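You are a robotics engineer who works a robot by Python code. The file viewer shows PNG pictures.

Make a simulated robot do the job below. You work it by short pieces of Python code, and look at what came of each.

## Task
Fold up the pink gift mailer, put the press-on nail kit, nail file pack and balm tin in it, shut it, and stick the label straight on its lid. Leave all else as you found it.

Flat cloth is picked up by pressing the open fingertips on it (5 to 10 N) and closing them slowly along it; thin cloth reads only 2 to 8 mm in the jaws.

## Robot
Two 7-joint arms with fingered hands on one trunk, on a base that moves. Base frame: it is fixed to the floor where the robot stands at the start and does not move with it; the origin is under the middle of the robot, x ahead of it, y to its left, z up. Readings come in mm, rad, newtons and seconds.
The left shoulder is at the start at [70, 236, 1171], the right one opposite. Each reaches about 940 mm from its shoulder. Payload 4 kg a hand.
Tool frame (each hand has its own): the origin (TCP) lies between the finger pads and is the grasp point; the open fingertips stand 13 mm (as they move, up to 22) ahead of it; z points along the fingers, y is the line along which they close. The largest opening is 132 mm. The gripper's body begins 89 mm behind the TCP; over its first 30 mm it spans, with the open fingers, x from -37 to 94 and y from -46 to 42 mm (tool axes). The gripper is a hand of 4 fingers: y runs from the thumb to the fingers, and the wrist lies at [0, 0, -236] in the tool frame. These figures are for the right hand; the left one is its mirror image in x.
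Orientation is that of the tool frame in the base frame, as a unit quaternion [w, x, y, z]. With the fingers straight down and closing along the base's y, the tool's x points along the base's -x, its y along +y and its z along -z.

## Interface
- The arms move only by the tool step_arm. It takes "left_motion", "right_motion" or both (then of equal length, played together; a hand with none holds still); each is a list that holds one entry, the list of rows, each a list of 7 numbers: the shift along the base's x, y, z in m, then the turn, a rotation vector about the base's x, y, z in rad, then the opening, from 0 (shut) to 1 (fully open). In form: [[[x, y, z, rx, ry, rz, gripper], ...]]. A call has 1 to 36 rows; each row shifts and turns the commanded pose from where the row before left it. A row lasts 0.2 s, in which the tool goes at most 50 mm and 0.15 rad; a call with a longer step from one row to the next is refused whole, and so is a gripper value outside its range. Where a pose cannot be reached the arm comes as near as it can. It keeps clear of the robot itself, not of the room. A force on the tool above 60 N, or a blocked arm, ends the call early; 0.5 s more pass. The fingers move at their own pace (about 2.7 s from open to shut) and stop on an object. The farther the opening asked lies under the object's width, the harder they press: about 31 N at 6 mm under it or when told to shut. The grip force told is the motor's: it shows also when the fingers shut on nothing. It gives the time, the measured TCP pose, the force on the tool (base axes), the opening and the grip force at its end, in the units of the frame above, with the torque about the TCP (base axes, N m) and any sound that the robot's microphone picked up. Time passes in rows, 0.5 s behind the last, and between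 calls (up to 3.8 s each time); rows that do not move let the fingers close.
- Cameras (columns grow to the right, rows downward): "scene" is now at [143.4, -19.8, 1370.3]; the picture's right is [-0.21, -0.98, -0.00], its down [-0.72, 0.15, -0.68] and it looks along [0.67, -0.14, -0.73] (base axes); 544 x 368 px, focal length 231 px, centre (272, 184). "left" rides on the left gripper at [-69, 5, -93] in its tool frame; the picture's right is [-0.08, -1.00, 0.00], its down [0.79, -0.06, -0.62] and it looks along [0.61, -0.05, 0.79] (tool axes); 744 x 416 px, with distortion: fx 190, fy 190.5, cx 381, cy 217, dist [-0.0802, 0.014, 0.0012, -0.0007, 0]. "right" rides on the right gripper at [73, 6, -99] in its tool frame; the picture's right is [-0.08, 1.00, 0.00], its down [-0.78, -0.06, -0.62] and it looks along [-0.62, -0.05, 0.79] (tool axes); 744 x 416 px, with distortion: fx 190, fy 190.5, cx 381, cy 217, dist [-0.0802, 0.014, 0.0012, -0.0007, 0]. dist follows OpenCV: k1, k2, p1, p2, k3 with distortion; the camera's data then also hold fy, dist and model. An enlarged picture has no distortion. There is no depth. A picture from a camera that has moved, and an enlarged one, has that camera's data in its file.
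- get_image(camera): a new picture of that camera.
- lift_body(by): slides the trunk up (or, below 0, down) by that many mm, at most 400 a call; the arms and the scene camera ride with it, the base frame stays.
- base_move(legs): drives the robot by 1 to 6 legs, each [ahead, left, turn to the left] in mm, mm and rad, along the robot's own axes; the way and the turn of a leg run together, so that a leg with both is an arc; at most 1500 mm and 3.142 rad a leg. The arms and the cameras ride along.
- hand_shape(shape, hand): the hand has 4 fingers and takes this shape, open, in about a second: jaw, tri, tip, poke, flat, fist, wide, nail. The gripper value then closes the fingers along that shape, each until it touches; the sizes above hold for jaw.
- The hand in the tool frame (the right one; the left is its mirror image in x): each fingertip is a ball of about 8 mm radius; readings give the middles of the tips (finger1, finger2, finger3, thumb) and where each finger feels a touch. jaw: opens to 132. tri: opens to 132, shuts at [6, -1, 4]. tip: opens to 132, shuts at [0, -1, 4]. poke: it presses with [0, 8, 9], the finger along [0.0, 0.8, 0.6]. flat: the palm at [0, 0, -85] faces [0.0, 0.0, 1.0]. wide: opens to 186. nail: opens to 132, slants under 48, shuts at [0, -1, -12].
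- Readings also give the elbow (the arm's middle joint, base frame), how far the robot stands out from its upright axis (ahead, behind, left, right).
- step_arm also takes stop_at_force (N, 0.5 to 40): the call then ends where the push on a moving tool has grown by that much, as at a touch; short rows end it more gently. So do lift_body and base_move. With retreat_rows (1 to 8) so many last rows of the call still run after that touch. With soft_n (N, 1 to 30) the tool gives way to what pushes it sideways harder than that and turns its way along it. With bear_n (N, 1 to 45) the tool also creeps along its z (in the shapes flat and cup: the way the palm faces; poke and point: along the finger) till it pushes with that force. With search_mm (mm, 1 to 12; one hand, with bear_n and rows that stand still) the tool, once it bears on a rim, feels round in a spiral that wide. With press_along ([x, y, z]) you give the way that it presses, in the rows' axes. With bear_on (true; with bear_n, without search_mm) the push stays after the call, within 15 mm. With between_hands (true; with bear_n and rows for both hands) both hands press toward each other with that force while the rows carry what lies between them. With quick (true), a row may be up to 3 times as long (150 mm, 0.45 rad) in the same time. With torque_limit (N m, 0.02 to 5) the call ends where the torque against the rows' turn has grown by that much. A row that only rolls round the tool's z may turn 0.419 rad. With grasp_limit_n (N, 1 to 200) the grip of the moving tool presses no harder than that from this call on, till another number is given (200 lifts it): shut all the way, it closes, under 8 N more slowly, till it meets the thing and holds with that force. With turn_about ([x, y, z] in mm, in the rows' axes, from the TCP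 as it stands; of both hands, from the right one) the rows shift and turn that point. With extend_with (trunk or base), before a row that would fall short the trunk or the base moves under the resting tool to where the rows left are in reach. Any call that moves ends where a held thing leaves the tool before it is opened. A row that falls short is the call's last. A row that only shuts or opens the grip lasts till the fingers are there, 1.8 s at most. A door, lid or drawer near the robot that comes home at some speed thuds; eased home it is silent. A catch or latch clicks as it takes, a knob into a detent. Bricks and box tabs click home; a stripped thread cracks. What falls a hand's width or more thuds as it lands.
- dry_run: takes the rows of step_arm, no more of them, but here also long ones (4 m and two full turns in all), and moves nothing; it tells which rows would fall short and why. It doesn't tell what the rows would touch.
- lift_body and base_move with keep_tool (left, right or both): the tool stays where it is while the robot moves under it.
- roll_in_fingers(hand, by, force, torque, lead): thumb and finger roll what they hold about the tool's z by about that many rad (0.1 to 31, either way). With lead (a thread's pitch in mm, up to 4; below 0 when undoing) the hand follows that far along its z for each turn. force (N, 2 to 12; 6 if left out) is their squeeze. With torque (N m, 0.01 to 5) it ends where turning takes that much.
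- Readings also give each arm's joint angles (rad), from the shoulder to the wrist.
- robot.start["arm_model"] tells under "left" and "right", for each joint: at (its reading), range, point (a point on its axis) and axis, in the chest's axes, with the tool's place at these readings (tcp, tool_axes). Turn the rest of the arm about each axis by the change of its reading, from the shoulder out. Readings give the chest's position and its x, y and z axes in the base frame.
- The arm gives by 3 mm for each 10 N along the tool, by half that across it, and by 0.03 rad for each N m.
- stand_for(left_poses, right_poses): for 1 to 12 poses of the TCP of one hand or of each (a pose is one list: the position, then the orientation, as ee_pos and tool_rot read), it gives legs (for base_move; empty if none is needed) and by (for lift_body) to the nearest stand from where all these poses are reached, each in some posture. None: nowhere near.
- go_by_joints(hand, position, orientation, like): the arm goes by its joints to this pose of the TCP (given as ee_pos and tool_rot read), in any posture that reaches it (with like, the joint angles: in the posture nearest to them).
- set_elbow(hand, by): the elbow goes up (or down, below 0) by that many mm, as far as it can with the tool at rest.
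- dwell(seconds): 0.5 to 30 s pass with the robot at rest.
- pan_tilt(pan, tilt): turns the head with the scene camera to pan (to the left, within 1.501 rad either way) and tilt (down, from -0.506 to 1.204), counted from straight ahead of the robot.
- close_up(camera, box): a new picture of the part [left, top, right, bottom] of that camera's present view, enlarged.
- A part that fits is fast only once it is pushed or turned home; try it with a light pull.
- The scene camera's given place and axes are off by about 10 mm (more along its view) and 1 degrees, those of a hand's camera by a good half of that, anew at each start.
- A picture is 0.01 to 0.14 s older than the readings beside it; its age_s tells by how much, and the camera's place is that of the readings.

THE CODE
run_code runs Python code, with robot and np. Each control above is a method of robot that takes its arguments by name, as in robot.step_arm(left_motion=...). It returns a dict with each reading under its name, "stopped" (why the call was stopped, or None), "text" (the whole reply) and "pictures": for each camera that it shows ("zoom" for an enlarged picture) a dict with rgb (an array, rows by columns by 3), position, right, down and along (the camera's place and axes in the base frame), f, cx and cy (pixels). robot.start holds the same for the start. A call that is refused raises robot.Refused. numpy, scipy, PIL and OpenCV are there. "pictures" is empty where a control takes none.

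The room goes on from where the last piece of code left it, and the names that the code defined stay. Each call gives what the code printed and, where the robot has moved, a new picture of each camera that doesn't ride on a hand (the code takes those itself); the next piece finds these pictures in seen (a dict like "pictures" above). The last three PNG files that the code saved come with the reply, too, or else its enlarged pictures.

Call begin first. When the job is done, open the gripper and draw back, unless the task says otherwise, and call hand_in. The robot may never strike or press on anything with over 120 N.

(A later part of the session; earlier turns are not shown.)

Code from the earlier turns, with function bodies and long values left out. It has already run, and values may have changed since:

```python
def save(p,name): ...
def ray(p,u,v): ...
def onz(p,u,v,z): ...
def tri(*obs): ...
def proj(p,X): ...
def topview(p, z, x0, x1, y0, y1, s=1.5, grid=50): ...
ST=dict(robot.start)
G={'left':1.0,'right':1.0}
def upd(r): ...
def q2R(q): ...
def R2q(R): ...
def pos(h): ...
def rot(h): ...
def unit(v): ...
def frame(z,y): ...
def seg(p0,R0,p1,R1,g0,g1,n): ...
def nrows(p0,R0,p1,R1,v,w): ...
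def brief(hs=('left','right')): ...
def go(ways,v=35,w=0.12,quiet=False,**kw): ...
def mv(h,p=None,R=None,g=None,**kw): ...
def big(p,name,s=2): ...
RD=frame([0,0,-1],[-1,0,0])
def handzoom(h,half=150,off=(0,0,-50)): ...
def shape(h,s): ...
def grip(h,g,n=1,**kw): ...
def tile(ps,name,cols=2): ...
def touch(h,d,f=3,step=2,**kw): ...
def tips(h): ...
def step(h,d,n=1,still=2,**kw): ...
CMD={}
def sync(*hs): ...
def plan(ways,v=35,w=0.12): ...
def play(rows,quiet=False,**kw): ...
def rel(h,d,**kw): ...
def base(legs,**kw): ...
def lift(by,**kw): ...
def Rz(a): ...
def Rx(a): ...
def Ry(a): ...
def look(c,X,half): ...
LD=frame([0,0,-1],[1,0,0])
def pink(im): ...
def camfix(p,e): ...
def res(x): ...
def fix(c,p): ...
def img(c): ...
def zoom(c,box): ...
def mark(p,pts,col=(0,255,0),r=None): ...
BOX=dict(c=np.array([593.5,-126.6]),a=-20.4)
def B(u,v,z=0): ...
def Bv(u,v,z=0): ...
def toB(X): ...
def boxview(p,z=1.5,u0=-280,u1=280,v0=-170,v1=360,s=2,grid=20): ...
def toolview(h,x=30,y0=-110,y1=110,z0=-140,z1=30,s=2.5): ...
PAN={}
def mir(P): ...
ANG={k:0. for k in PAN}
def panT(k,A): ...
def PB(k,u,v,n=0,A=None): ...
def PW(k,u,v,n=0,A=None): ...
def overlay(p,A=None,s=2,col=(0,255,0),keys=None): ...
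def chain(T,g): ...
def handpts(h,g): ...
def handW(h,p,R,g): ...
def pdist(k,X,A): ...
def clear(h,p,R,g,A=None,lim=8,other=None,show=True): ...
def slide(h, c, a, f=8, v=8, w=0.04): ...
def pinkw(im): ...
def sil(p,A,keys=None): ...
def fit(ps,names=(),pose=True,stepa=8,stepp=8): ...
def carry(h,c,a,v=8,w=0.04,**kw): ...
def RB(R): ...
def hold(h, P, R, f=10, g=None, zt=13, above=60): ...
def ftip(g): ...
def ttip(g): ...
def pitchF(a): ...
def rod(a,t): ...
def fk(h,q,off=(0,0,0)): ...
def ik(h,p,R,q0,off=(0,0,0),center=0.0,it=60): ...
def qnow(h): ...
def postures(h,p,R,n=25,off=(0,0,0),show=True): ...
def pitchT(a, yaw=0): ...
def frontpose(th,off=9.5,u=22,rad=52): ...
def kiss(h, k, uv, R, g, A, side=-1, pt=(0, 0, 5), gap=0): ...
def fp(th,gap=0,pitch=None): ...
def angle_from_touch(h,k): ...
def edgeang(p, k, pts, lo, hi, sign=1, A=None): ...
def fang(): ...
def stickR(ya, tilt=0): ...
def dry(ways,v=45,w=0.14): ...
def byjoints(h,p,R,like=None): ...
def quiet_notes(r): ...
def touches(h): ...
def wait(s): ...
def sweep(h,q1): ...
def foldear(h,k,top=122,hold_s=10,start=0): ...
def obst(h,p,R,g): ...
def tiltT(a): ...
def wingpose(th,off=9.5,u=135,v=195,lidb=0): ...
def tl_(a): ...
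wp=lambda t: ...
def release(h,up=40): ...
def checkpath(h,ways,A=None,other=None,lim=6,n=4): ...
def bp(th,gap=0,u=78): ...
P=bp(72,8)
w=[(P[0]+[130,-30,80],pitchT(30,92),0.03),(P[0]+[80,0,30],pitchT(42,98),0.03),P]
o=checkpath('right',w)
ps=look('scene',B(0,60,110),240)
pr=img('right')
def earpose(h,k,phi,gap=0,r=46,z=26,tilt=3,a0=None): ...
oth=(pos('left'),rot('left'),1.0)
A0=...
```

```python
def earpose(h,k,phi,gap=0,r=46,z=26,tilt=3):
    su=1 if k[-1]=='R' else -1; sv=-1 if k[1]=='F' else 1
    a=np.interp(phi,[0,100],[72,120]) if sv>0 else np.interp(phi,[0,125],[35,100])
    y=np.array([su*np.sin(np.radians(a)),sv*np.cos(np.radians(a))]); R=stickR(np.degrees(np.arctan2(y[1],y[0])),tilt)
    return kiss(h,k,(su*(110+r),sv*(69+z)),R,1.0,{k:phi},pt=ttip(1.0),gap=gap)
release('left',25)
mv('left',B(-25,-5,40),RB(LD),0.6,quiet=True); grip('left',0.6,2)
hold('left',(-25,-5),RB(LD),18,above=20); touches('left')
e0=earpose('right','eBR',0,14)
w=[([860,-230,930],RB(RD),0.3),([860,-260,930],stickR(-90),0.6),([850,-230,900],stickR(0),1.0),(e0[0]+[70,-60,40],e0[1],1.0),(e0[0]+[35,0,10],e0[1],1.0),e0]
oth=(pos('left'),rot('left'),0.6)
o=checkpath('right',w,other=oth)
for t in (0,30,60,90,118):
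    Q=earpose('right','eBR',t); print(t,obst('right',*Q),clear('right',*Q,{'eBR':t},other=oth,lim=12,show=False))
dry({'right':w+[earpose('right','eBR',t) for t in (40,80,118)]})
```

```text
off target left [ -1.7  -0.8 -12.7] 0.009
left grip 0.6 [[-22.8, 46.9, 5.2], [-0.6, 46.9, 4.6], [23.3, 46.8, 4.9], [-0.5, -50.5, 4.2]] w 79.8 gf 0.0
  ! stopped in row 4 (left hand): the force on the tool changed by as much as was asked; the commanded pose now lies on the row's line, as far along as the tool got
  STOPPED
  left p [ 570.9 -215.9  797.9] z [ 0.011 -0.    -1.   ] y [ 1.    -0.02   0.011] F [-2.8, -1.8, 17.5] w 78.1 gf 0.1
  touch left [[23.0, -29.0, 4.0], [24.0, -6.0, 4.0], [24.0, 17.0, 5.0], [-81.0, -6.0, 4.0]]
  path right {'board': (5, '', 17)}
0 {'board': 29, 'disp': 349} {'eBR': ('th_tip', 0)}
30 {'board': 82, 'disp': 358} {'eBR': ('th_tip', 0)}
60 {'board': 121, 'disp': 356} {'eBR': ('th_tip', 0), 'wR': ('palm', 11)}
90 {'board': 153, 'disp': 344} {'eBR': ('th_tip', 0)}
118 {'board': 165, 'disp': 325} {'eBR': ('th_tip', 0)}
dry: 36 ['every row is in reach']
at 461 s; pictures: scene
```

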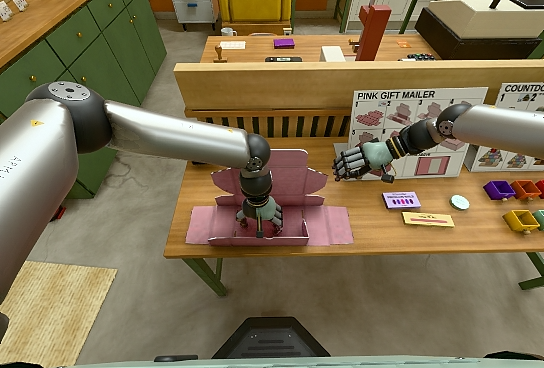

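```python
def sweepear(h,k,top=118,hold_s=12,start=0):
    for t in np.linspace(start,top,5)[1:]:
        go({h:[earpose(h,k,x) for x in (t-20,t-10,t)]},v=6,w=0.08,quiet=True); touches(h)
    wait(hold_s)
    su=1 if k[-1]=='R' else -1; sv=-1 if k[1]=='F' else 1
    a=overlay(look('scene',B(90*su,20*sv,30),120),{k:top},s=1.3)
    go({h:[earpose(h,k,top-20),earpose(h,k,top-40,10)]},v=6,quiet=True); rel(h,Bv(50*su,-10,0),quiet=True); rel(h,Bv(20*su,0,70),quiet=True)
    ANG[k]=top-24
    tile([a,overlay(look('scene',B(90*su,20*sv,30),120),s=1.3)],'a.png')
go({'right':w[:3]},quiet=True); go({'right':w[3:]},v=15)
sweepear('right','eBR')
```

```text
right p [ 824.5 -100.1  816.7] z [ 0.047  0.017 -0.999] y [0.955 0.291 0.05 ] F [0.1, 0.4, 0.5] w 132.0 gf 0.0
  touch right [None, None, None, [144.0, 47.0, 24.0]]
  touch right [None, None, None, [132.0, 29.0, 31.0]]
  touch right [None, None, None, [107.0, 19.0, 25.0]]
  touch right [None, None, None, [89.0, 27.0, 30.0]]
at 500 s; pictures: scene, a.png
```

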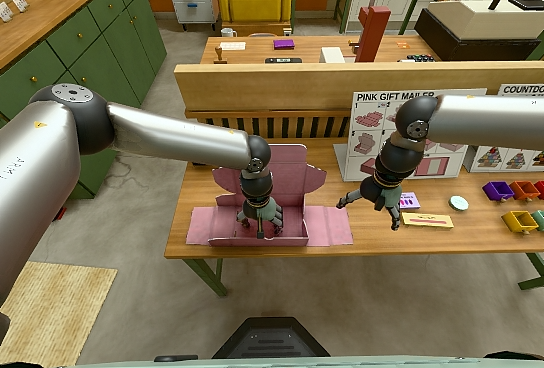

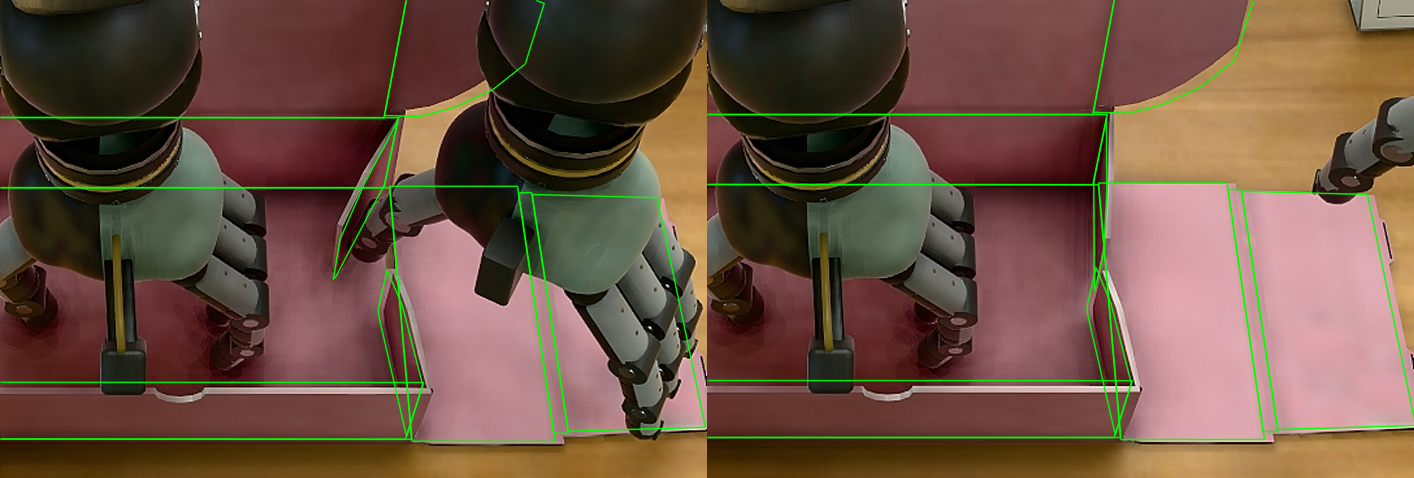

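```python
ANG.update(wR=2,eBR=94,eFR=97); BOX['c']=np.array([599.,-211.]); BOX['a']=-1.1
def sideR(su,pit): return pitchT(pit,90*su)
def sidepose(h,su,s,t,off=9.5,r=40,v=-8,g=0.3):
    # s: outer wall angle, t: total fold of strip+inner
    n='R' if su>0 else 'L'; A={'s'+n:s,'t'+n:t/2,'i'+n:t/2}
    R=sideR(su,np.interp(t,[0,70,120],[45,45,65])); T=PW('i'+n,su*(188+r),v,-off,A)
    return (T-R@ttip(g),R,g),A
Q,A=sidepose('right',1,0,0); Q0=(Q[0]+[0,0,20.5],Q[1],0.3); print(toB(Q0[0]+Q0[1]@ttip(.3)))
oth=(B(-45,-5,16),RB(LD),0.5)
for s_,t in ((12,0),(30,10),(60,20),(90,20),(90,60),(90,90),(90,120)):
    Q,A=sidepose('right',1,s_,t); print(s_,t,obst('right',*Q),clear('right',*Q,A,other=oth,lim=10,show=False),clear('left',*oth,A,show=False))
w=[([880,-260,930],stickR(-90),0.6),([880,-240,930],RB(RD),0.3),(Q0[0]+[60,0,50],Q0[1],0.3),(Q0[0]+[45,0,2],Q0[1],0.3)]
checkpath('right',w,other=(pos('left'),rot('left'),0.6))
if dry({'right':w+[Q0]+[sidepose('right',1,s_,t)[0] for s_,t in ((45,10),(90,20),(90,120))]}):
    go({'right':w})
    release('left',95)
    Rw=stickR(-90)
    w=[(B(20,-50,125),Rw,0.4),(B(40,-69.5,105),Rw,0.3),(B(40,-69.5,52),Rw,0.3)]
    checkpath('left',w,other=(pos('right'),rot('right'),0.3)); dry({'left':w})
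```

```text
[228.  -8.  12.]
12 0 {'board': 157, 'disp': 405} {'iR': ('th_m', -2), 'table': ('th_tip', 7)} {'base': ('f1_tip', 1), 'table': ('f1_tip', 2)}
30 10 {'board': 179, 'disp': 396} {'iR': ('th_tip', 0)} {'base': ('f1_tip', 1), 'table': ('f1_tip', 2)}
60 20 {'board': 208, 'disp': 361} {'iR': ('th_tip', 0)} {'base': ('f1_tip', 1), 'table': ('f1_tip', 2)}
90 20 {'board': 227, 'disp': 319} {'iR': ('th_tip', 0)} {'base': ('f1_tip', 1), 'table': ('f1_tip', 2)}
90 60 {'board': 231, 'disp': 296} {'iR': ('th_tip', 0)} {'base': ('f1_tip', 1), 'table': ('f1_tip', 2)}
90 90 {'board': 237, 'disp': 280} {'iR': ('th_tip', 0), 'other': ('f3_d', 'palm', 11)} {'base': ('f1_tip', 1), 'table': ('f1_tip', 2)}
90 120 {'board': 239, 'disp': 268} {'sR': ('th_m', 9), 'tR': ('th_m', 3), 'iR': ('th_tip', 0), 'other': ('f1_tip', 'f1_p', -2)} {'base': ('f1_tip', 1), 'table': ('f1_tip', 2)}
  path right {'table': (3, 'th_tip', 6)}
dry: 32 ['every row is in reach']
  right p [ 850.9 -224.   819.2] z [-0.708  0.004 -0.706] y [-0.706  0.01   0.708] F [-0.3, -0.9, 0.8] w 39.8 gf 0.0
  off target left [-1.7  0.8 -6.8] 0.009
  path left {}
dry: 15 ['every row is in reach']
at 510 s; pictures: scene
```

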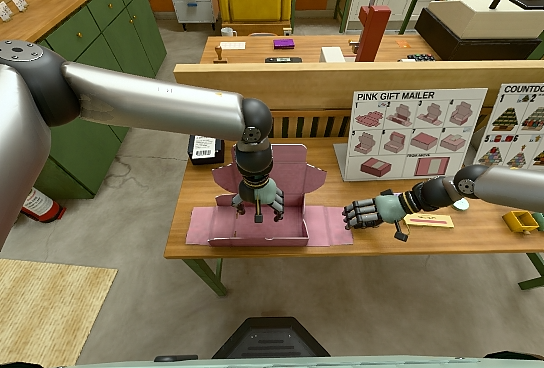

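```python
go({'left':w},v=15,quiet=True); grip('left',0,2,grasp_limit_n=25); touches('left')
L0p,L0R=CMD['left']
pv=np.array([-113,0,0.]); ax=np.array([0,-1.,0])
go({'left':[tl_(a) for a in (2,4,6)]},v=4)
Rt,tt=tiltT(6)
pr=img('right'); ps=look('scene',B(200,0,20),100)
pts=[Rt@B(u,v,1)+tt for u,v in PAN['iR'][2]]
tile([mark(ps,pts),mark(pr,pts)],'a.png'); print(toB(tips('right')))
```

```text
left grip 0 [[-22.7, 5.4, 3.8], [0.5, 4.4, 5.0], [22.9, 4.0, 5.3], [0.1, -9.5, 2.8]] w 0.2 gf 25.4
  touch left [[16.0, -68.0, 49.0], [38.0, -68.0, 48.0], [61.0, -67.0, 47.0], [38.0, -65.0, 49.0]]
  left p [ 630.1 -281.4  848.2] z [ 0.1    0.003 -0.995] y [-0.02  -1.    -0.005] F [-0.1, 0.0, -0.5] w 0.2 gf 25.2
[[227.996 -31.361  54.938]
 [228.245  -8.263  53.975]
 [228.707  15.343  54.21 ]
 [268.732  -8.654  14.693]]
at 518 s; pictures: scene, a.png
```

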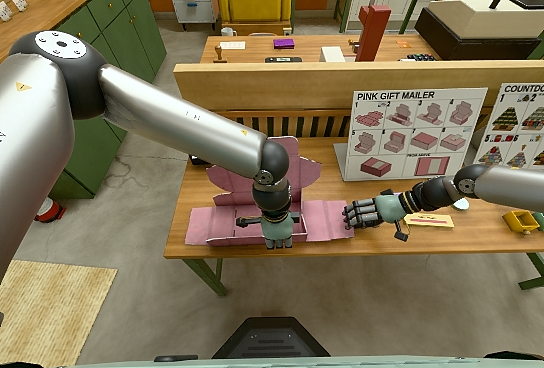

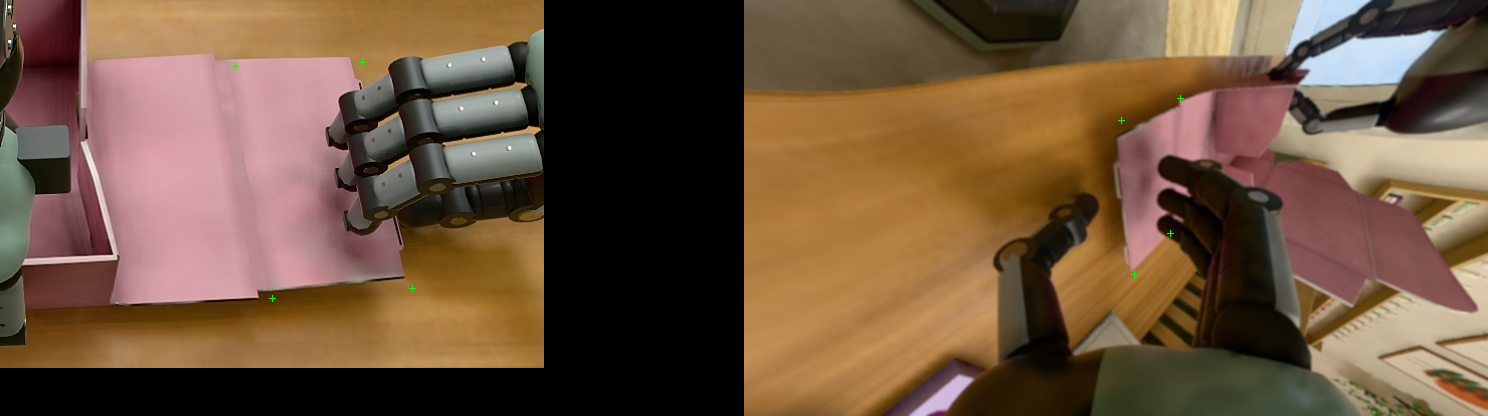

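```python
mv('right',Q0[0]+[0,0,0],v=8,quiet=True); touches('right'); print(toB(tips('right'))[3])
go({'left':[tl_(a) for a in (4,2,0.3)]},v=4,quiet=True); touches('right')
grip('left',0.3,3); rel('left',[0,0,70],quiet=True)
go({'left':[(B(-30,-15,125),RB(LD),0.5),(B(-48,-5,100),RB(LD),0.5),(B(-48,-5,40),RB(LD),0.5)]},quiet=True); wait(0.5)
touch('left',[0,0,-30],6,quiet=True)
play({'left':[[0,0,0,0,0,0,G['left']]]*4},bear_n=25,bear_on=True,press_along=[0,0,-1]); touches('left'); touches('right')
ANG.update(sR=8)
ps=look('scene',B(0,20,60),240); fit([ps],['sR'])
save({'rgb':overlay(ps,s=1.6)},'a.png'); print(toB(tips('right'))[3])
```

```text
touch right None
[225.2    -9.011  14.272]
  touch right [None, None, None, [245.0, -8.0, 33.0]]
left grip 0.3 [[-23.1, 27.2, 4.9], [0.2, 27.7, 4.5], [23.1, 26.9, 4.8], [0.2, -29.7, 2.5]] w 40.2 gf 0.0
  ! stopped in row 15 (left hand): the force on the tool changed by as much as was asked; the commanded pose now lies on the row's line, as far along as the tool got
  STOPPED
  left p [ 549.6 -214.9  796.2] z [ 0.007 -0.001 -1.   ] y [ 1.    -0.023  0.007] F [-3.2, -2.4, 25.1] w 65.0 gf 0.0
  touch left [[-9.0, -28.0, 2.0], [-9.0, -4.0, 3.0], [-8.0, 18.0, 2.0], [-96.0, -3.0, 3.0]]
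  touch right [None, None, None, [247.0, -10.0, 34.0]]
fit [ 596.512 -203.094] 1.0 {'sR': 8.2}
[228.998 -26.567  14.538]
at 534 s; pictures: scene, a.png
```

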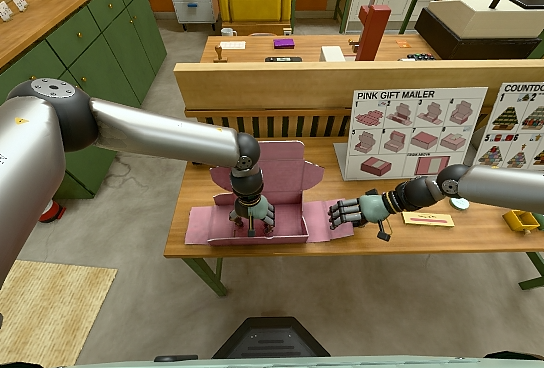

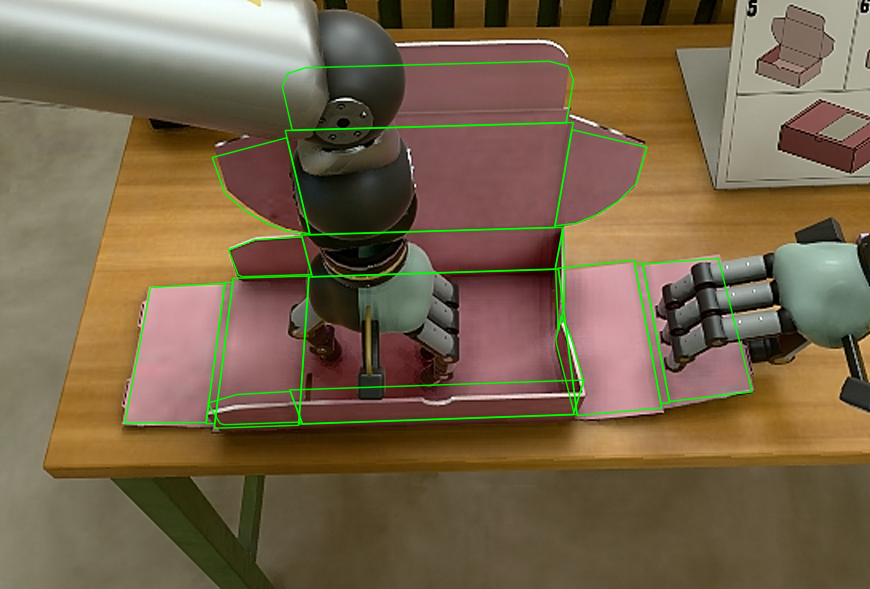

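```python
FP=[('front',u,-137) for u in np.r_[np.linspace(-105,-60,10),np.linspace(20,105,18)]]
ANG['front']=fang(); fit([ps],['sR','back','lid']); ANG['front']=fang(); print(ANG['front'])
def sp(s_,t): return sidepose('right',1,s_,t,v=-15)[0]
for ts in (((14,2),(22,5),(32,10)),((45,15),(58,20),(70,22)),((80,22),(90,25))):
    go({'right':[sp(*t) for t in ts]},v=6,w=0.06); touches('right')
A=dict(sR=90,tR=12,iR=12)
tile([overlay(look('scene',B(90,0,60),130),A,s=1.4),overlay(img('right'),A,s=1)],'a.png')
```

```text
fit [ 595.98  -207.303] 0.3 {'sR': 14.7, 'back': 84.1, 'lid': 0.9}
84.5
  right p [ 790.2 -222.8  865.6] z [-0.712 -0.011 -0.702] y [-0.702 -0.005  0.713] F [0.8, 0.0, -1.9] w 39.4 gf 0.1
  touch right [None, None, None, [206.0, -17.0, 67.0]]
  right p [ 721.6 -222.   916.6] z [-0.71  -0.011 -0.704] y [-0.704 -0.005  0.71 ] F [1.7, -0.7, -1.2] w 40.9 gf 0.2
  touch right [None, None, None, [135.0, -15.0, 114.0]]
  right p [ 681.3 -221.4  922.6] z [-0.709 -0.012 -0.705] y [-0.705 -0.003  0.709] F [2.1, -0.5, -0.2] w 38.5 gf 0.1
  touch right [None, None, None, [97.0, -15.0, 111.0]]
at 543 s; pictures: scene, a.png
```

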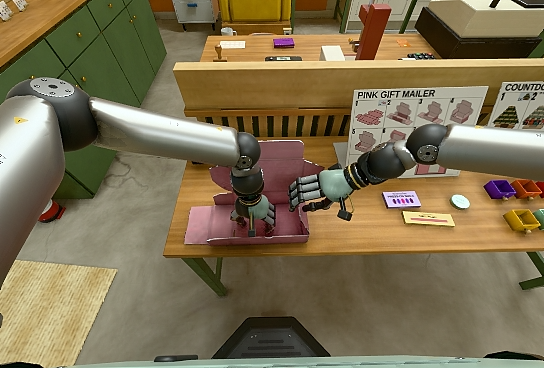

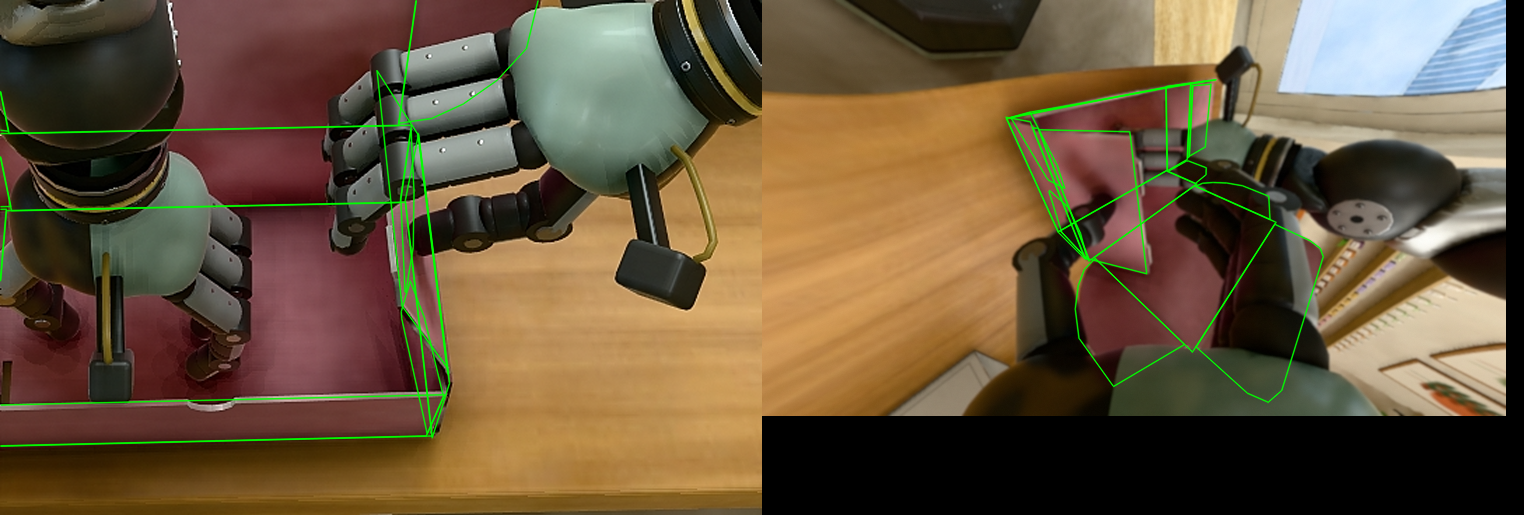

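```python
oth=(pos('left'),rot('left'),0.5)
def sp(s_,t): return sidepose('right',1,s_,t,v=-10,r=38)[0]
for t in (90,100,110): print(t,clear('right',*sp(90,t),dict(sR=90,tR=t/2,iR=t/2),other=oth,show=False))
for ts in ((40,55,70),(82,94,104)):
    go({'right':[sp(90,t) for t in ts]},v=5,w=0.06); touches('right')
wait(5)
A=dict(sR=90,tR=52,iR=52)
tile([overlay(look('scene',B(90,0,60),100),A,s=1.4),overlay(img('right'),A,s=1)],'a.png')
```

```text
90 {'iR': ('th_tip', 0), 'other': ('f3_d', 'palm', 11)}
100 {'iR': ('th_tip', 0), 'other': ('f3_d', 'palm', 5)}
110 {'tR': ('th_m', 7), 'iR': ('th_tip', 0), 'other': ('f3_m', 'palm', 3)}
  right p [ 652.9 -216.8  902.7] z [-0.709 -0.012 -0.705] y [-0.705 -0.003  0.709] F [1.9, -0.8, 2.2] w 40.2 gf 0.1
  touch right [None, None, None, [69.0, -8.0, 90.0]]
  right p [ 640.8 -217.1  874.4] z [-0.524 -0.012 -0.852] y [-0.852 -0.007  0.524] F [0.1, -0.7, 2.8] w 40.0 gf 0.0
  touch right [None, None, None, [65.0, -7.0, 65.0]]
at 553 s; pictures: scene, a.png
```

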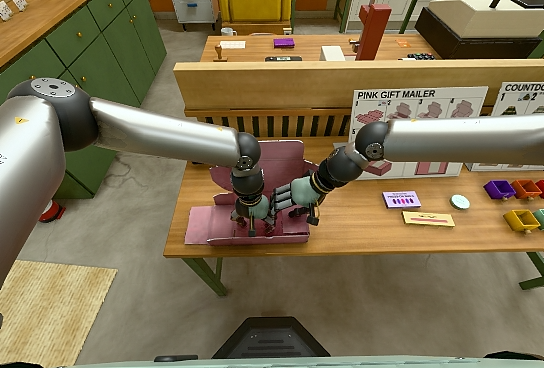

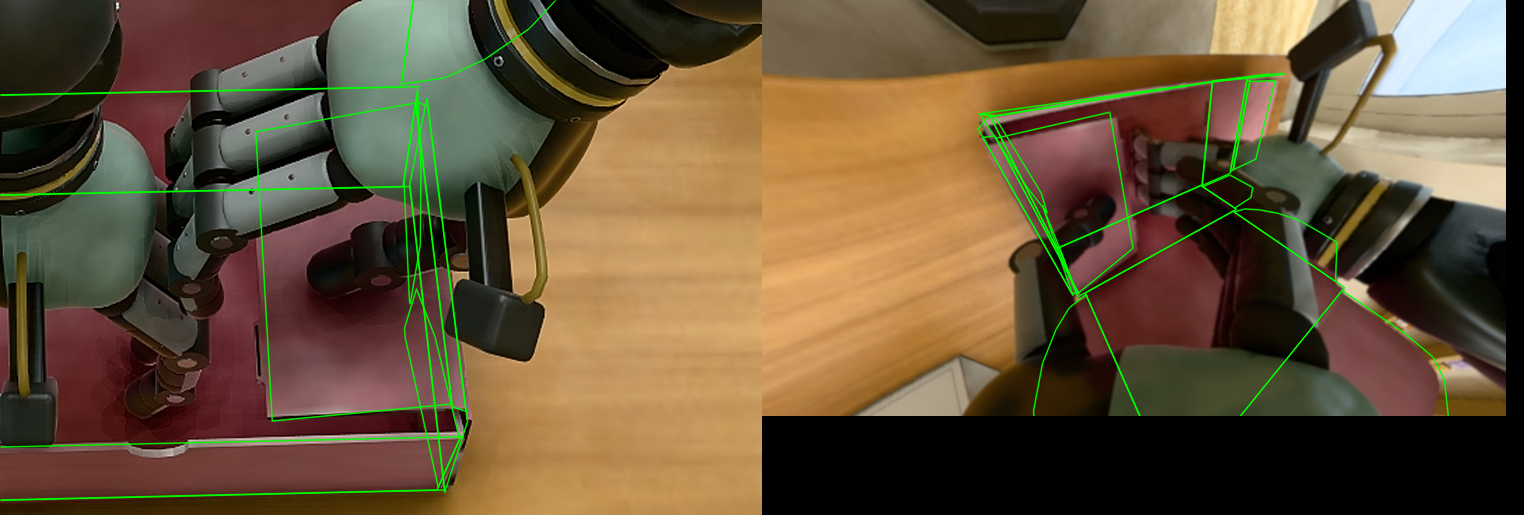

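```python
wait(8)
go({'right':[sp(90,85),sp(88,60),sp(75,45),(sp(60,40)[0]+[25,0,15],None)]},v=8,quiet=True); touches('right')
go({'right':[(CMD['right'][0]+[30,0,25],None)]},quiet=True)
ANG.update(sR=66,tR=28,iR=28)
ps=look('scene',B(100,0,60),130); pr=img('right'); pl=img('left')
tile([overlay(ps,s=1.4),overlay(pr,s=1),overlay(pl,s=1)],'a.png')
```

```text
off target right [-1.818 -1.297  4.017] 0.007
  touch right None
  off target right [ 1.582 -1.097  3.717] 0.007
at 566 s; pictures: scene, a.png
```

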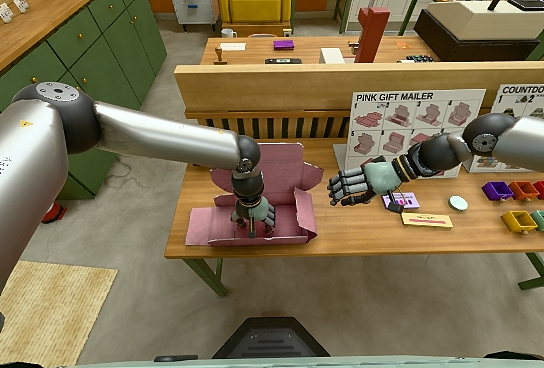

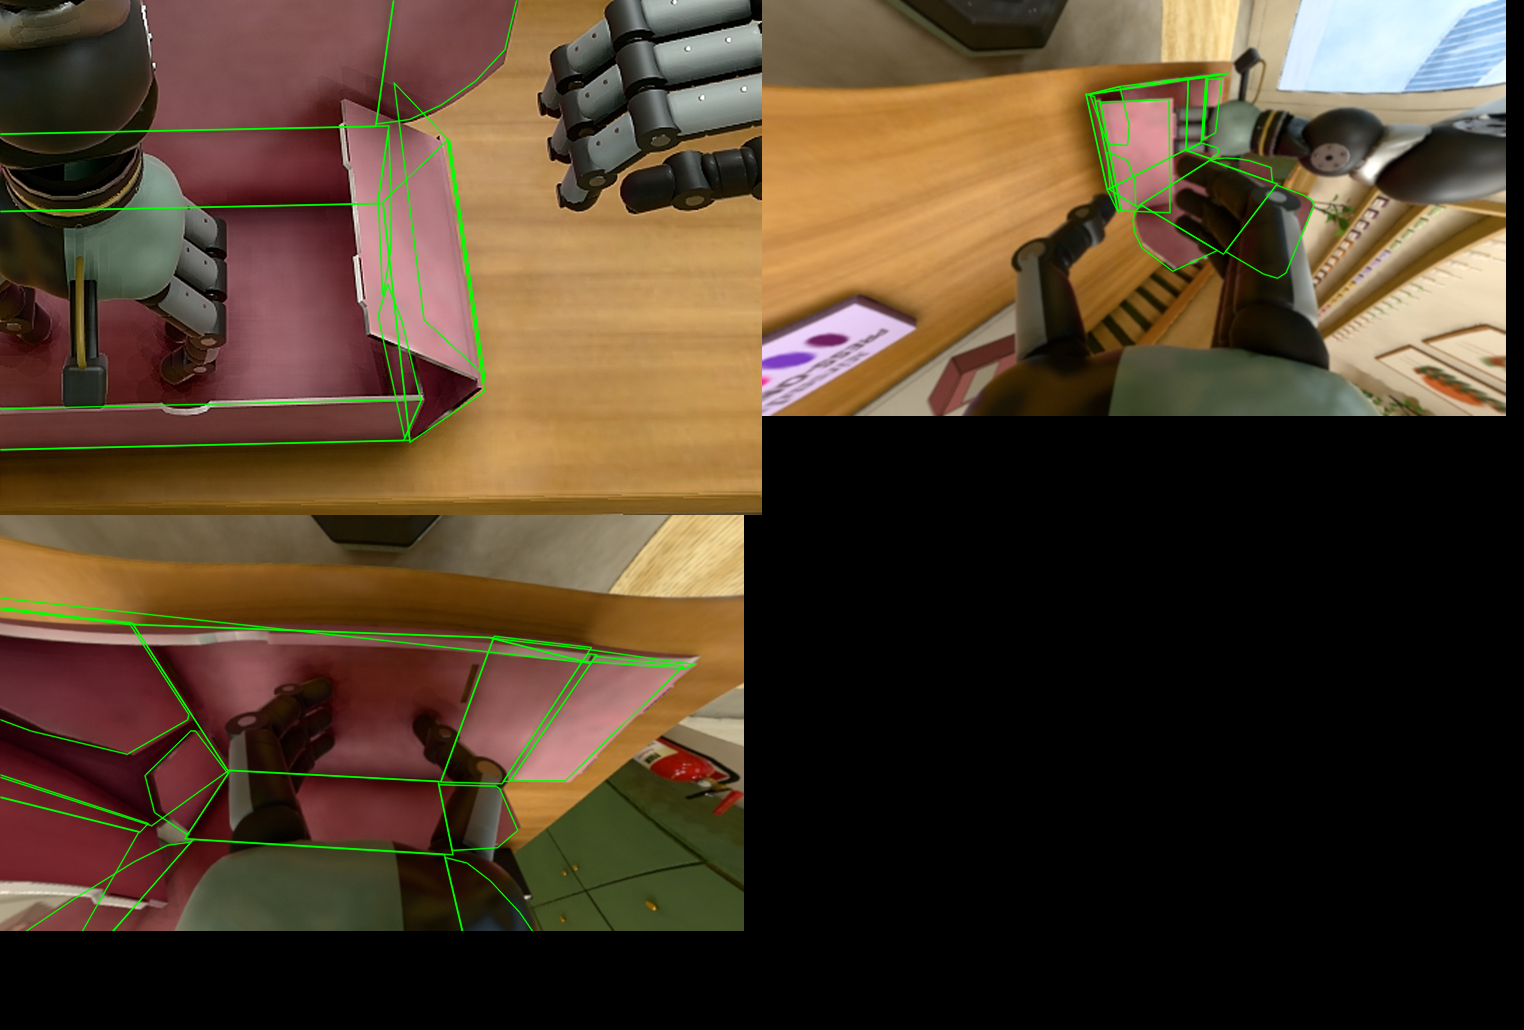

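```python
sync('right')
def strad(h,su,s,t,g,r=42,off=9.5,v=0):
    n='R' if su>0 else 'L'; A={'s'+n:s,'t'+n:t/2,'i'+n:t/2}
    R=RB(RD if su>0 else LD); T=PW('i'+n,su*(188+r),v,-off,A)
    return (T-R@ftip(g),R,g),A
for s_,t in ((66,80),(80,88),(90,96),(90,110),(90,122)):
    Q,A=strad('right',1,s_,t,0.4); print(s_,t,toB(Q[0]).round(),clear('right',*Q,A,other=oth,lim=15,show=False))
ANG.update(tR=40,iR=40)
Q=strad('right',1,66,80,0.4,off=22)[0]
w=[(Q[0]+[40,0,50],RB(RD),0.4),Q]
checkpath('right',w,other=oth)
if dry({'right':w+[strad('right',1,90,122,0.4)[0]]}):
    go({'right':w},quiet=True)
    for ts in (((66,80),(80,88),(90,96)),((90,110),(90,122))):
        go({'right':[strad('right',1,*t,0.4)[0] for t in ts]},v=5); touches('right')
    A=dict(sR=90,tR=61,iR=61)
    tile([overlay(look('scene',B(90,0,60),100),A,s=1.4),overlay(img('right'),A,s=1)],'a.png')
```

```text
66 80 [144.   0. 106.] {'iR': ('f2_tip', 0)}
80 88 [116.  -0.  97.] {'iR': ('f2_tip', 0)}
90 96 [99.  0. 84.] {'iR': ('f1_tip', 0)}
90 110 [99. -0. 73.] {'sR': ('th_tip', 12), 'tR': ('th_tip', 12), 'iR': ('f1_tip', 0)}
90 122 [101.   0.  63.] {'sR': ('th_tip', 14), 'iR': ('f1_tip', 0), 'other': ('f3_d', 'f3_m', 23)}
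  path right {}
dry: 10 ['every row is in reach']
  right p [ 692.2 -208.6  863.6] z [-0.006 -0.003 -1.   ] y [-1.    -0.006  0.006] F [-0.5, 0.1, 1.6] w 52.6 gf 0.0
  touch right [None, None, [61.0, 23.0, 69.0], None]
  right p [ 692.2 -206.2  842.9] z [-0.007 -0.001 -1.   ] y [-1.    -0.003  0.007] F [-0.4, 0.1, 0.9] w 52.7 gf 0.2
  off target right [-4.337  0.572 -0.294] 0.008
  touch right [None, [62.0, 4.0, 48.0], [61.0, 27.0, 48.0], None]
at 573 s; pictures: scene, a.png
```

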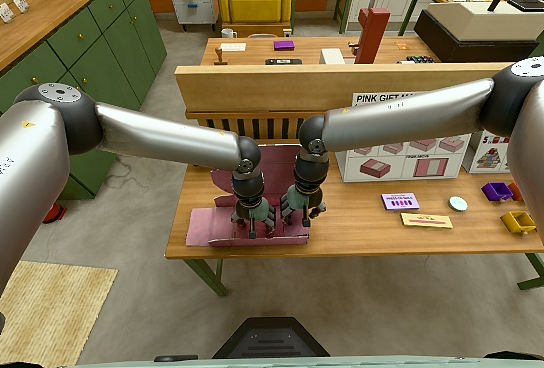

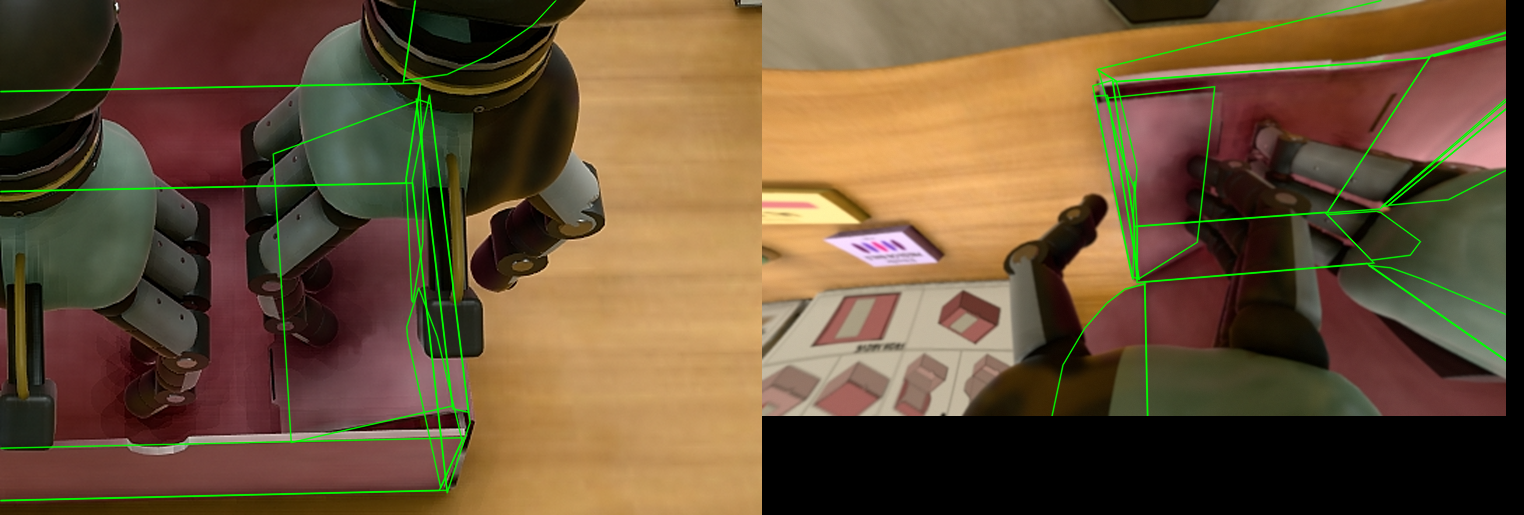

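```python
sync('right')
for g,u,z in ((0.3,98,50),(0.2,103,40),(0.1,108,33)):
    go({'right':[(B(u,0,z),RB(RD),g)]},v=3,quiet=True,grasp_limit_n=20); grip('right',g,3); touches('right'); print(toB(tips('right')).round().tolist(),ST['right_force'])
A=dict(sR=90,tR=85,iR=85)
tile([overlay(look('scene',B(90,0,40),100),A,s=1.4),img('left')],'a.png')
```

```text
right grip 0.3 [[22.6, 27.6, 4.8], [-0.1, 26.5, 5.1], [-22.8, 27.9, 4.8], [0.6, -27.4, 3.0]] w 37.7 gf 0.6
  touch right [[75.0, -22.0, 39.0], [76.0, -0.0, 40.0], [74.0, 22.0, 39.0], [115.0, -0.0, 47.0]]
[[70.0, -23.0, 45.0], [71.0, -0.0, 45.0], [70.0, 22.0, 45.0], [125.0, -1.0, 47.0]] [0.0, 0.0, 2.8]
right grip 0.2 [[22.7, 18.9, 5.3], [0.5, 18.8, 5.1], [-22.8, 19.3, 5.3], [0.1, -19.2, 3.0]] w 23.2 gf 1.4
  touch right [[89.0, -24.0, 33.0], [89.0, -1.0, 33.0], [89.0, 22.0, 32.0], [114.0, -1.0, 37.0]]
[[83.0, -23.0, 35.0], [83.0, -1.0, 35.0], [83.0, 22.0, 35.0], [121.0, -1.0, 37.0]] [1.4, 0.5, 3.2]
  off target right [-2.378  1.033  4.6  ] 0.002
right grip 0.1 [[22.7, 16.9, 4.0], [-0.1, 16.8, 3.6], [-23.3, 17.9, 4.0], [-0.1, -17.3, 1.5]] w 23.2 gf 19.3
  touch right [[94.0, -22.0, 31.0], [94.0, 1.0, 32.0], [94.0, 24.0, 32.0], [115.0, 1.0, 36.0]]
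[[89.0, -22.0, 34.0], [89.0, 1.0, 34.0], [88.0, 24.0, 34.0], [123.0, 1.0, 36.0]] [-2.3, -1.3, 11.1]
at 579 s; pictures: scene, a.png
```

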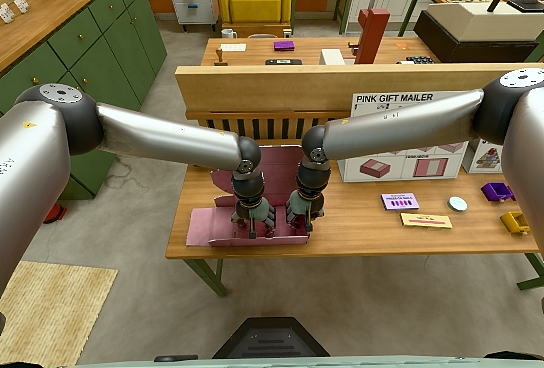

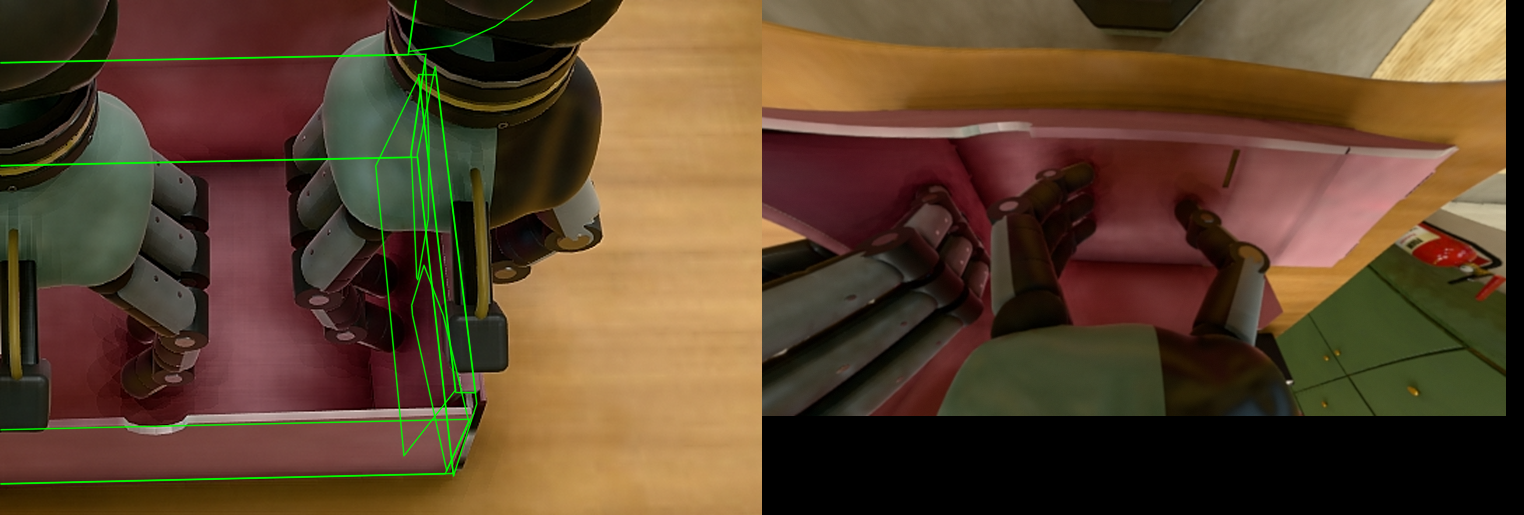

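```python
r=step('right',[0,0,5],n=3,still=3); touches('right')
r=grip('right',0,4,grasp_limit_n=200); touches('right'); brief(['right'])
tile([look('scene',B(100,-40,40),55),zoom('left',[0,60,330,245]),look('right',B(105,-45,40),60)],'a.png')
```

```text
right p [ 703.4 -206.7  818.1] z [ 0.001 -0.001 -1.   ] y [-1.    -0.007 -0.001] F [-4.2, -0.1, -0.5] w 21.7 gf 20.0
  touch right [[95.0, -22.0, 32.0], [96.0, -1.0, 32.0], [95.0, 23.0, 33.0], [116.0, 0.0, 36.0]]
right grip 0 [[23.2, 10.5, 3.4], [-0.5, 11.2, 1.9], [-23.0, 10.8, 3.8], [-0.1, -10.8, 0.4]] w 15.6 gf 30.9
  touch right [[106.0, -23.0, 34.0], [106.0, 1.0, 35.0], [105.0, 23.0, 34.0], [115.0, -0.0, 37.0]]
  right p [ 706.7 -206.6  817.6] z [ 0.006 -0.003 -1.   ] y [-1.    -0.006 -0.006] F [2.0, -0.1, -0.9] w 15.6 gf 30.9
at 582 s; pictures: scene, a.png
```

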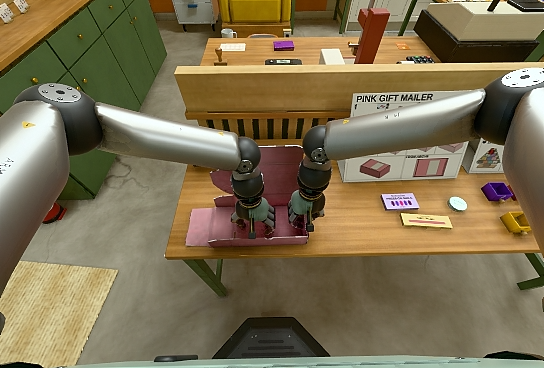

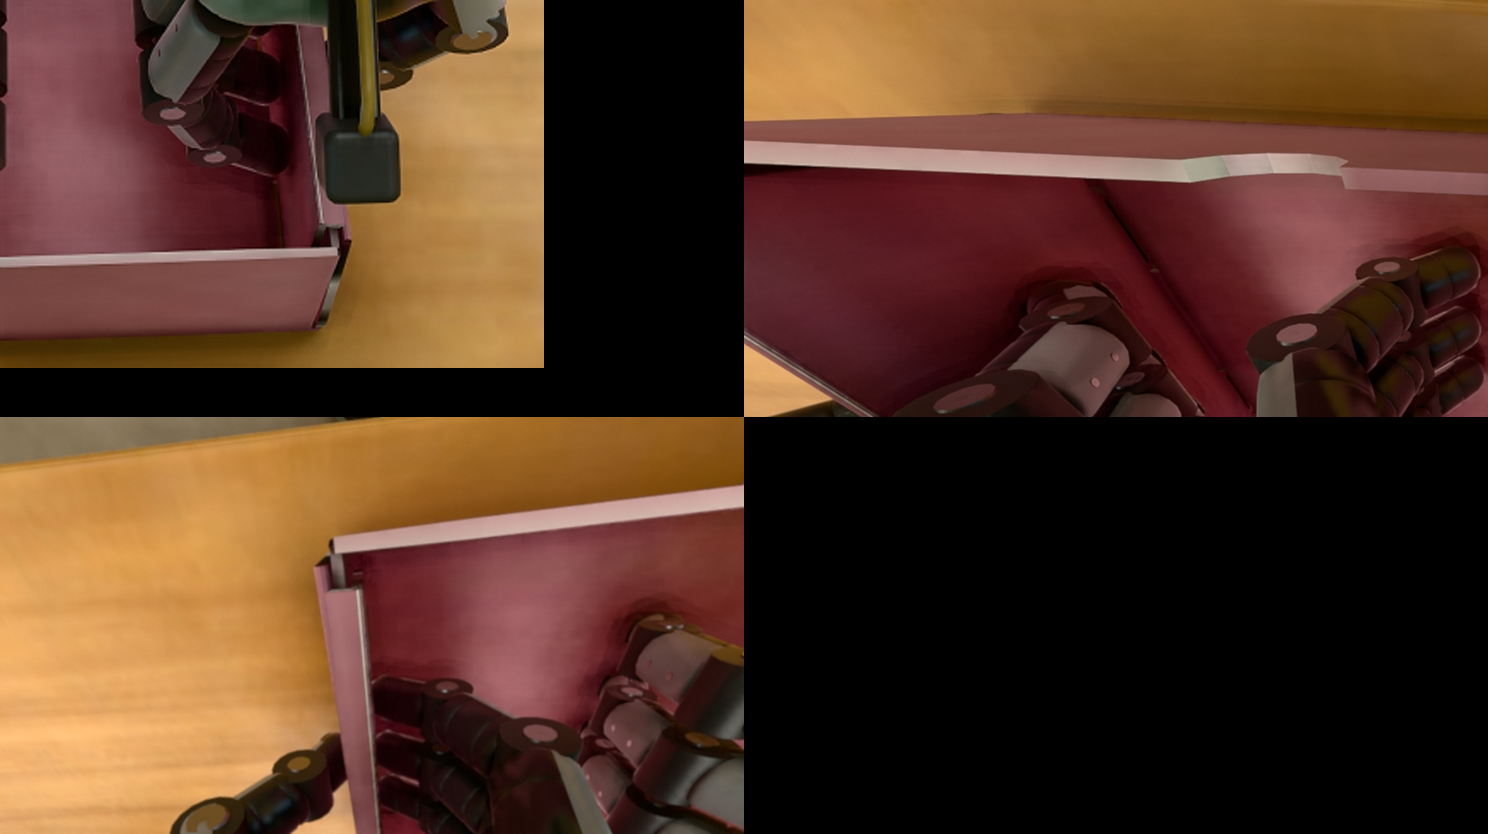

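```python
print([l for l in r['text'].split('\n') if not l.startswith(('left_','right_'))]); print([k for k in ST if 'sound' in k or 'hear' in k])
wait(10)
grip('right',0.4,3); touches('right')
rel('right',[0,0,90],quiet=True); rel('right',[40,0,0],quiet=True)
ANG.update(sR=90,tR=90,iR=90,eFR=90,eBR=90,front=90,back=90)
tile([look('scene',B(100,0,40),75),zoom('left',[0,60,330,245]),look('right',B(105,0,40),110)],'a.png')
```

```text
['time: 581.7', "right joints allow a turn about the tool's z of: [1.745, -4.538]", 'trunk travel left (down, up): [-765.0, 175.0]', 'robot x, y, heading: [590.7, -678.2, 1.571]', 'stands out: [532.0, 288.0, 362.0, 422.0]', 'chest position: [597.2, -672.7, 1289.1]', 'chest axes: [[0.0001, 1.0, -0.0021], [-1.0, 0.0001, 0.0011], [0.0011, 0.0021, 1.0]]', 'head pan, tilt: [-0.002, 0.949]']
[]
  ! heard: click, click, click, click
right grip 0.4 [[23.5, 34.3, 5.4], [-0.1, 34.0, 5.0], [-22.6, 34.3, 5.1], [0.4, -36.0, 3.5]] w 52.3 gf 0.1
  touch right None
at 596 s; pictures: scene, a.png
```

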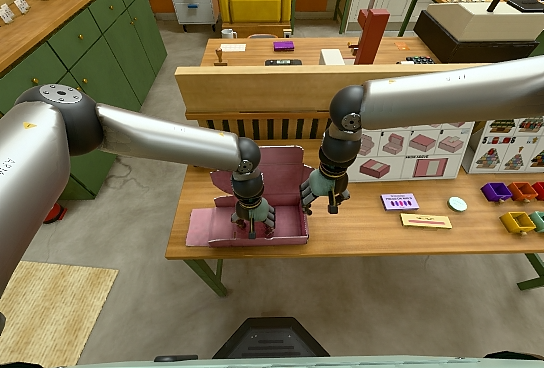

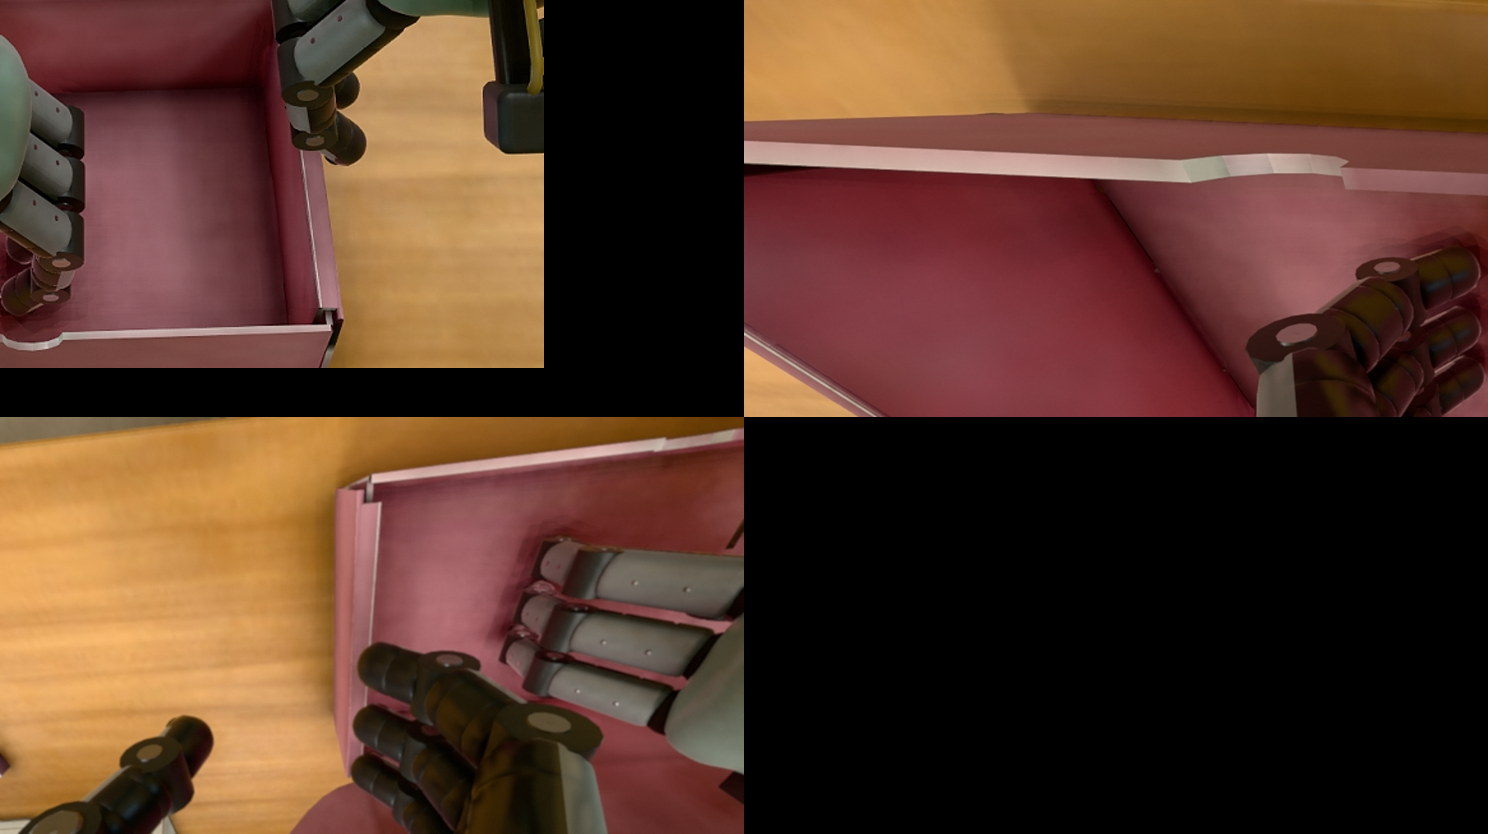

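```python
release('left',100)
go({'left':[([450,-260,920],RB(LD),0.6),([380,-300,920],stickR(-90),1.0)]},quiet=True)
sync('right')
ps=look('scene',B(0,20,60),240); fit([ps],['back','lid'])
go({'right':[(B(60,-5,125),RB(RD),0.5),(B(25,-5,100),RB(RD),0.5)]},quiet=True)
hold('right',(25,-5),RB(RD),18,above=25); touches('right')
oth=(pos('right'),rot('right'),0.5)
e0=earpose('left','eFL',0,15); w=[(e0[0]+[0,0,70],e0[1],1.0),e0]
o=checkpath('left',w,other=oth)
if dry({'left':w+[earpose('left','eFL',t) for t in (40,80,118)]}) and not o:
    go({'left':w},v=20,quiet=True); sweepear('left','eFL')
```

```text
off target left [ -4.2  -2.1 -10.3] 0.024
fit [ 596.072 -205.305] 0.79 {'back': 86.6, 'lid': -0.3}
  off target right [3.961 1.061 1.4  ] 0.011
  ! stopped in row 4 (right hand): the force on the tool changed by as much as was asked; the commanded pose now lies on the row's line, as far along as the tool got
  STOPPED
  right p [ 621.6 -209.6  797. ] z [-0.013  0.007 -1.   ] y [-1.    -0.023  0.013] F [3.0, -2.1, 20.4] w 64.1 gf 0.0
  touch right [[-16.0, -29.0, 3.0], [-16.0, -6.0, 3.0], [-15.0, 17.0, 3.0], [73.0, -7.0, 3.0]]
  path left {}
dry: 16 ['every row is in reach']
  touch left [None, None, None, [-150.0, -44.0, 26.0]]
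  touch left [None, None, None, [-133.0, -31.0, 28.0]]
  touch left [None, None, None, [-110.0, -28.0, 28.0]]
  touch left [None, None, None, [-87.0, -31.0, 20.0]]
at 637 s; pictures: scene, a.png
```

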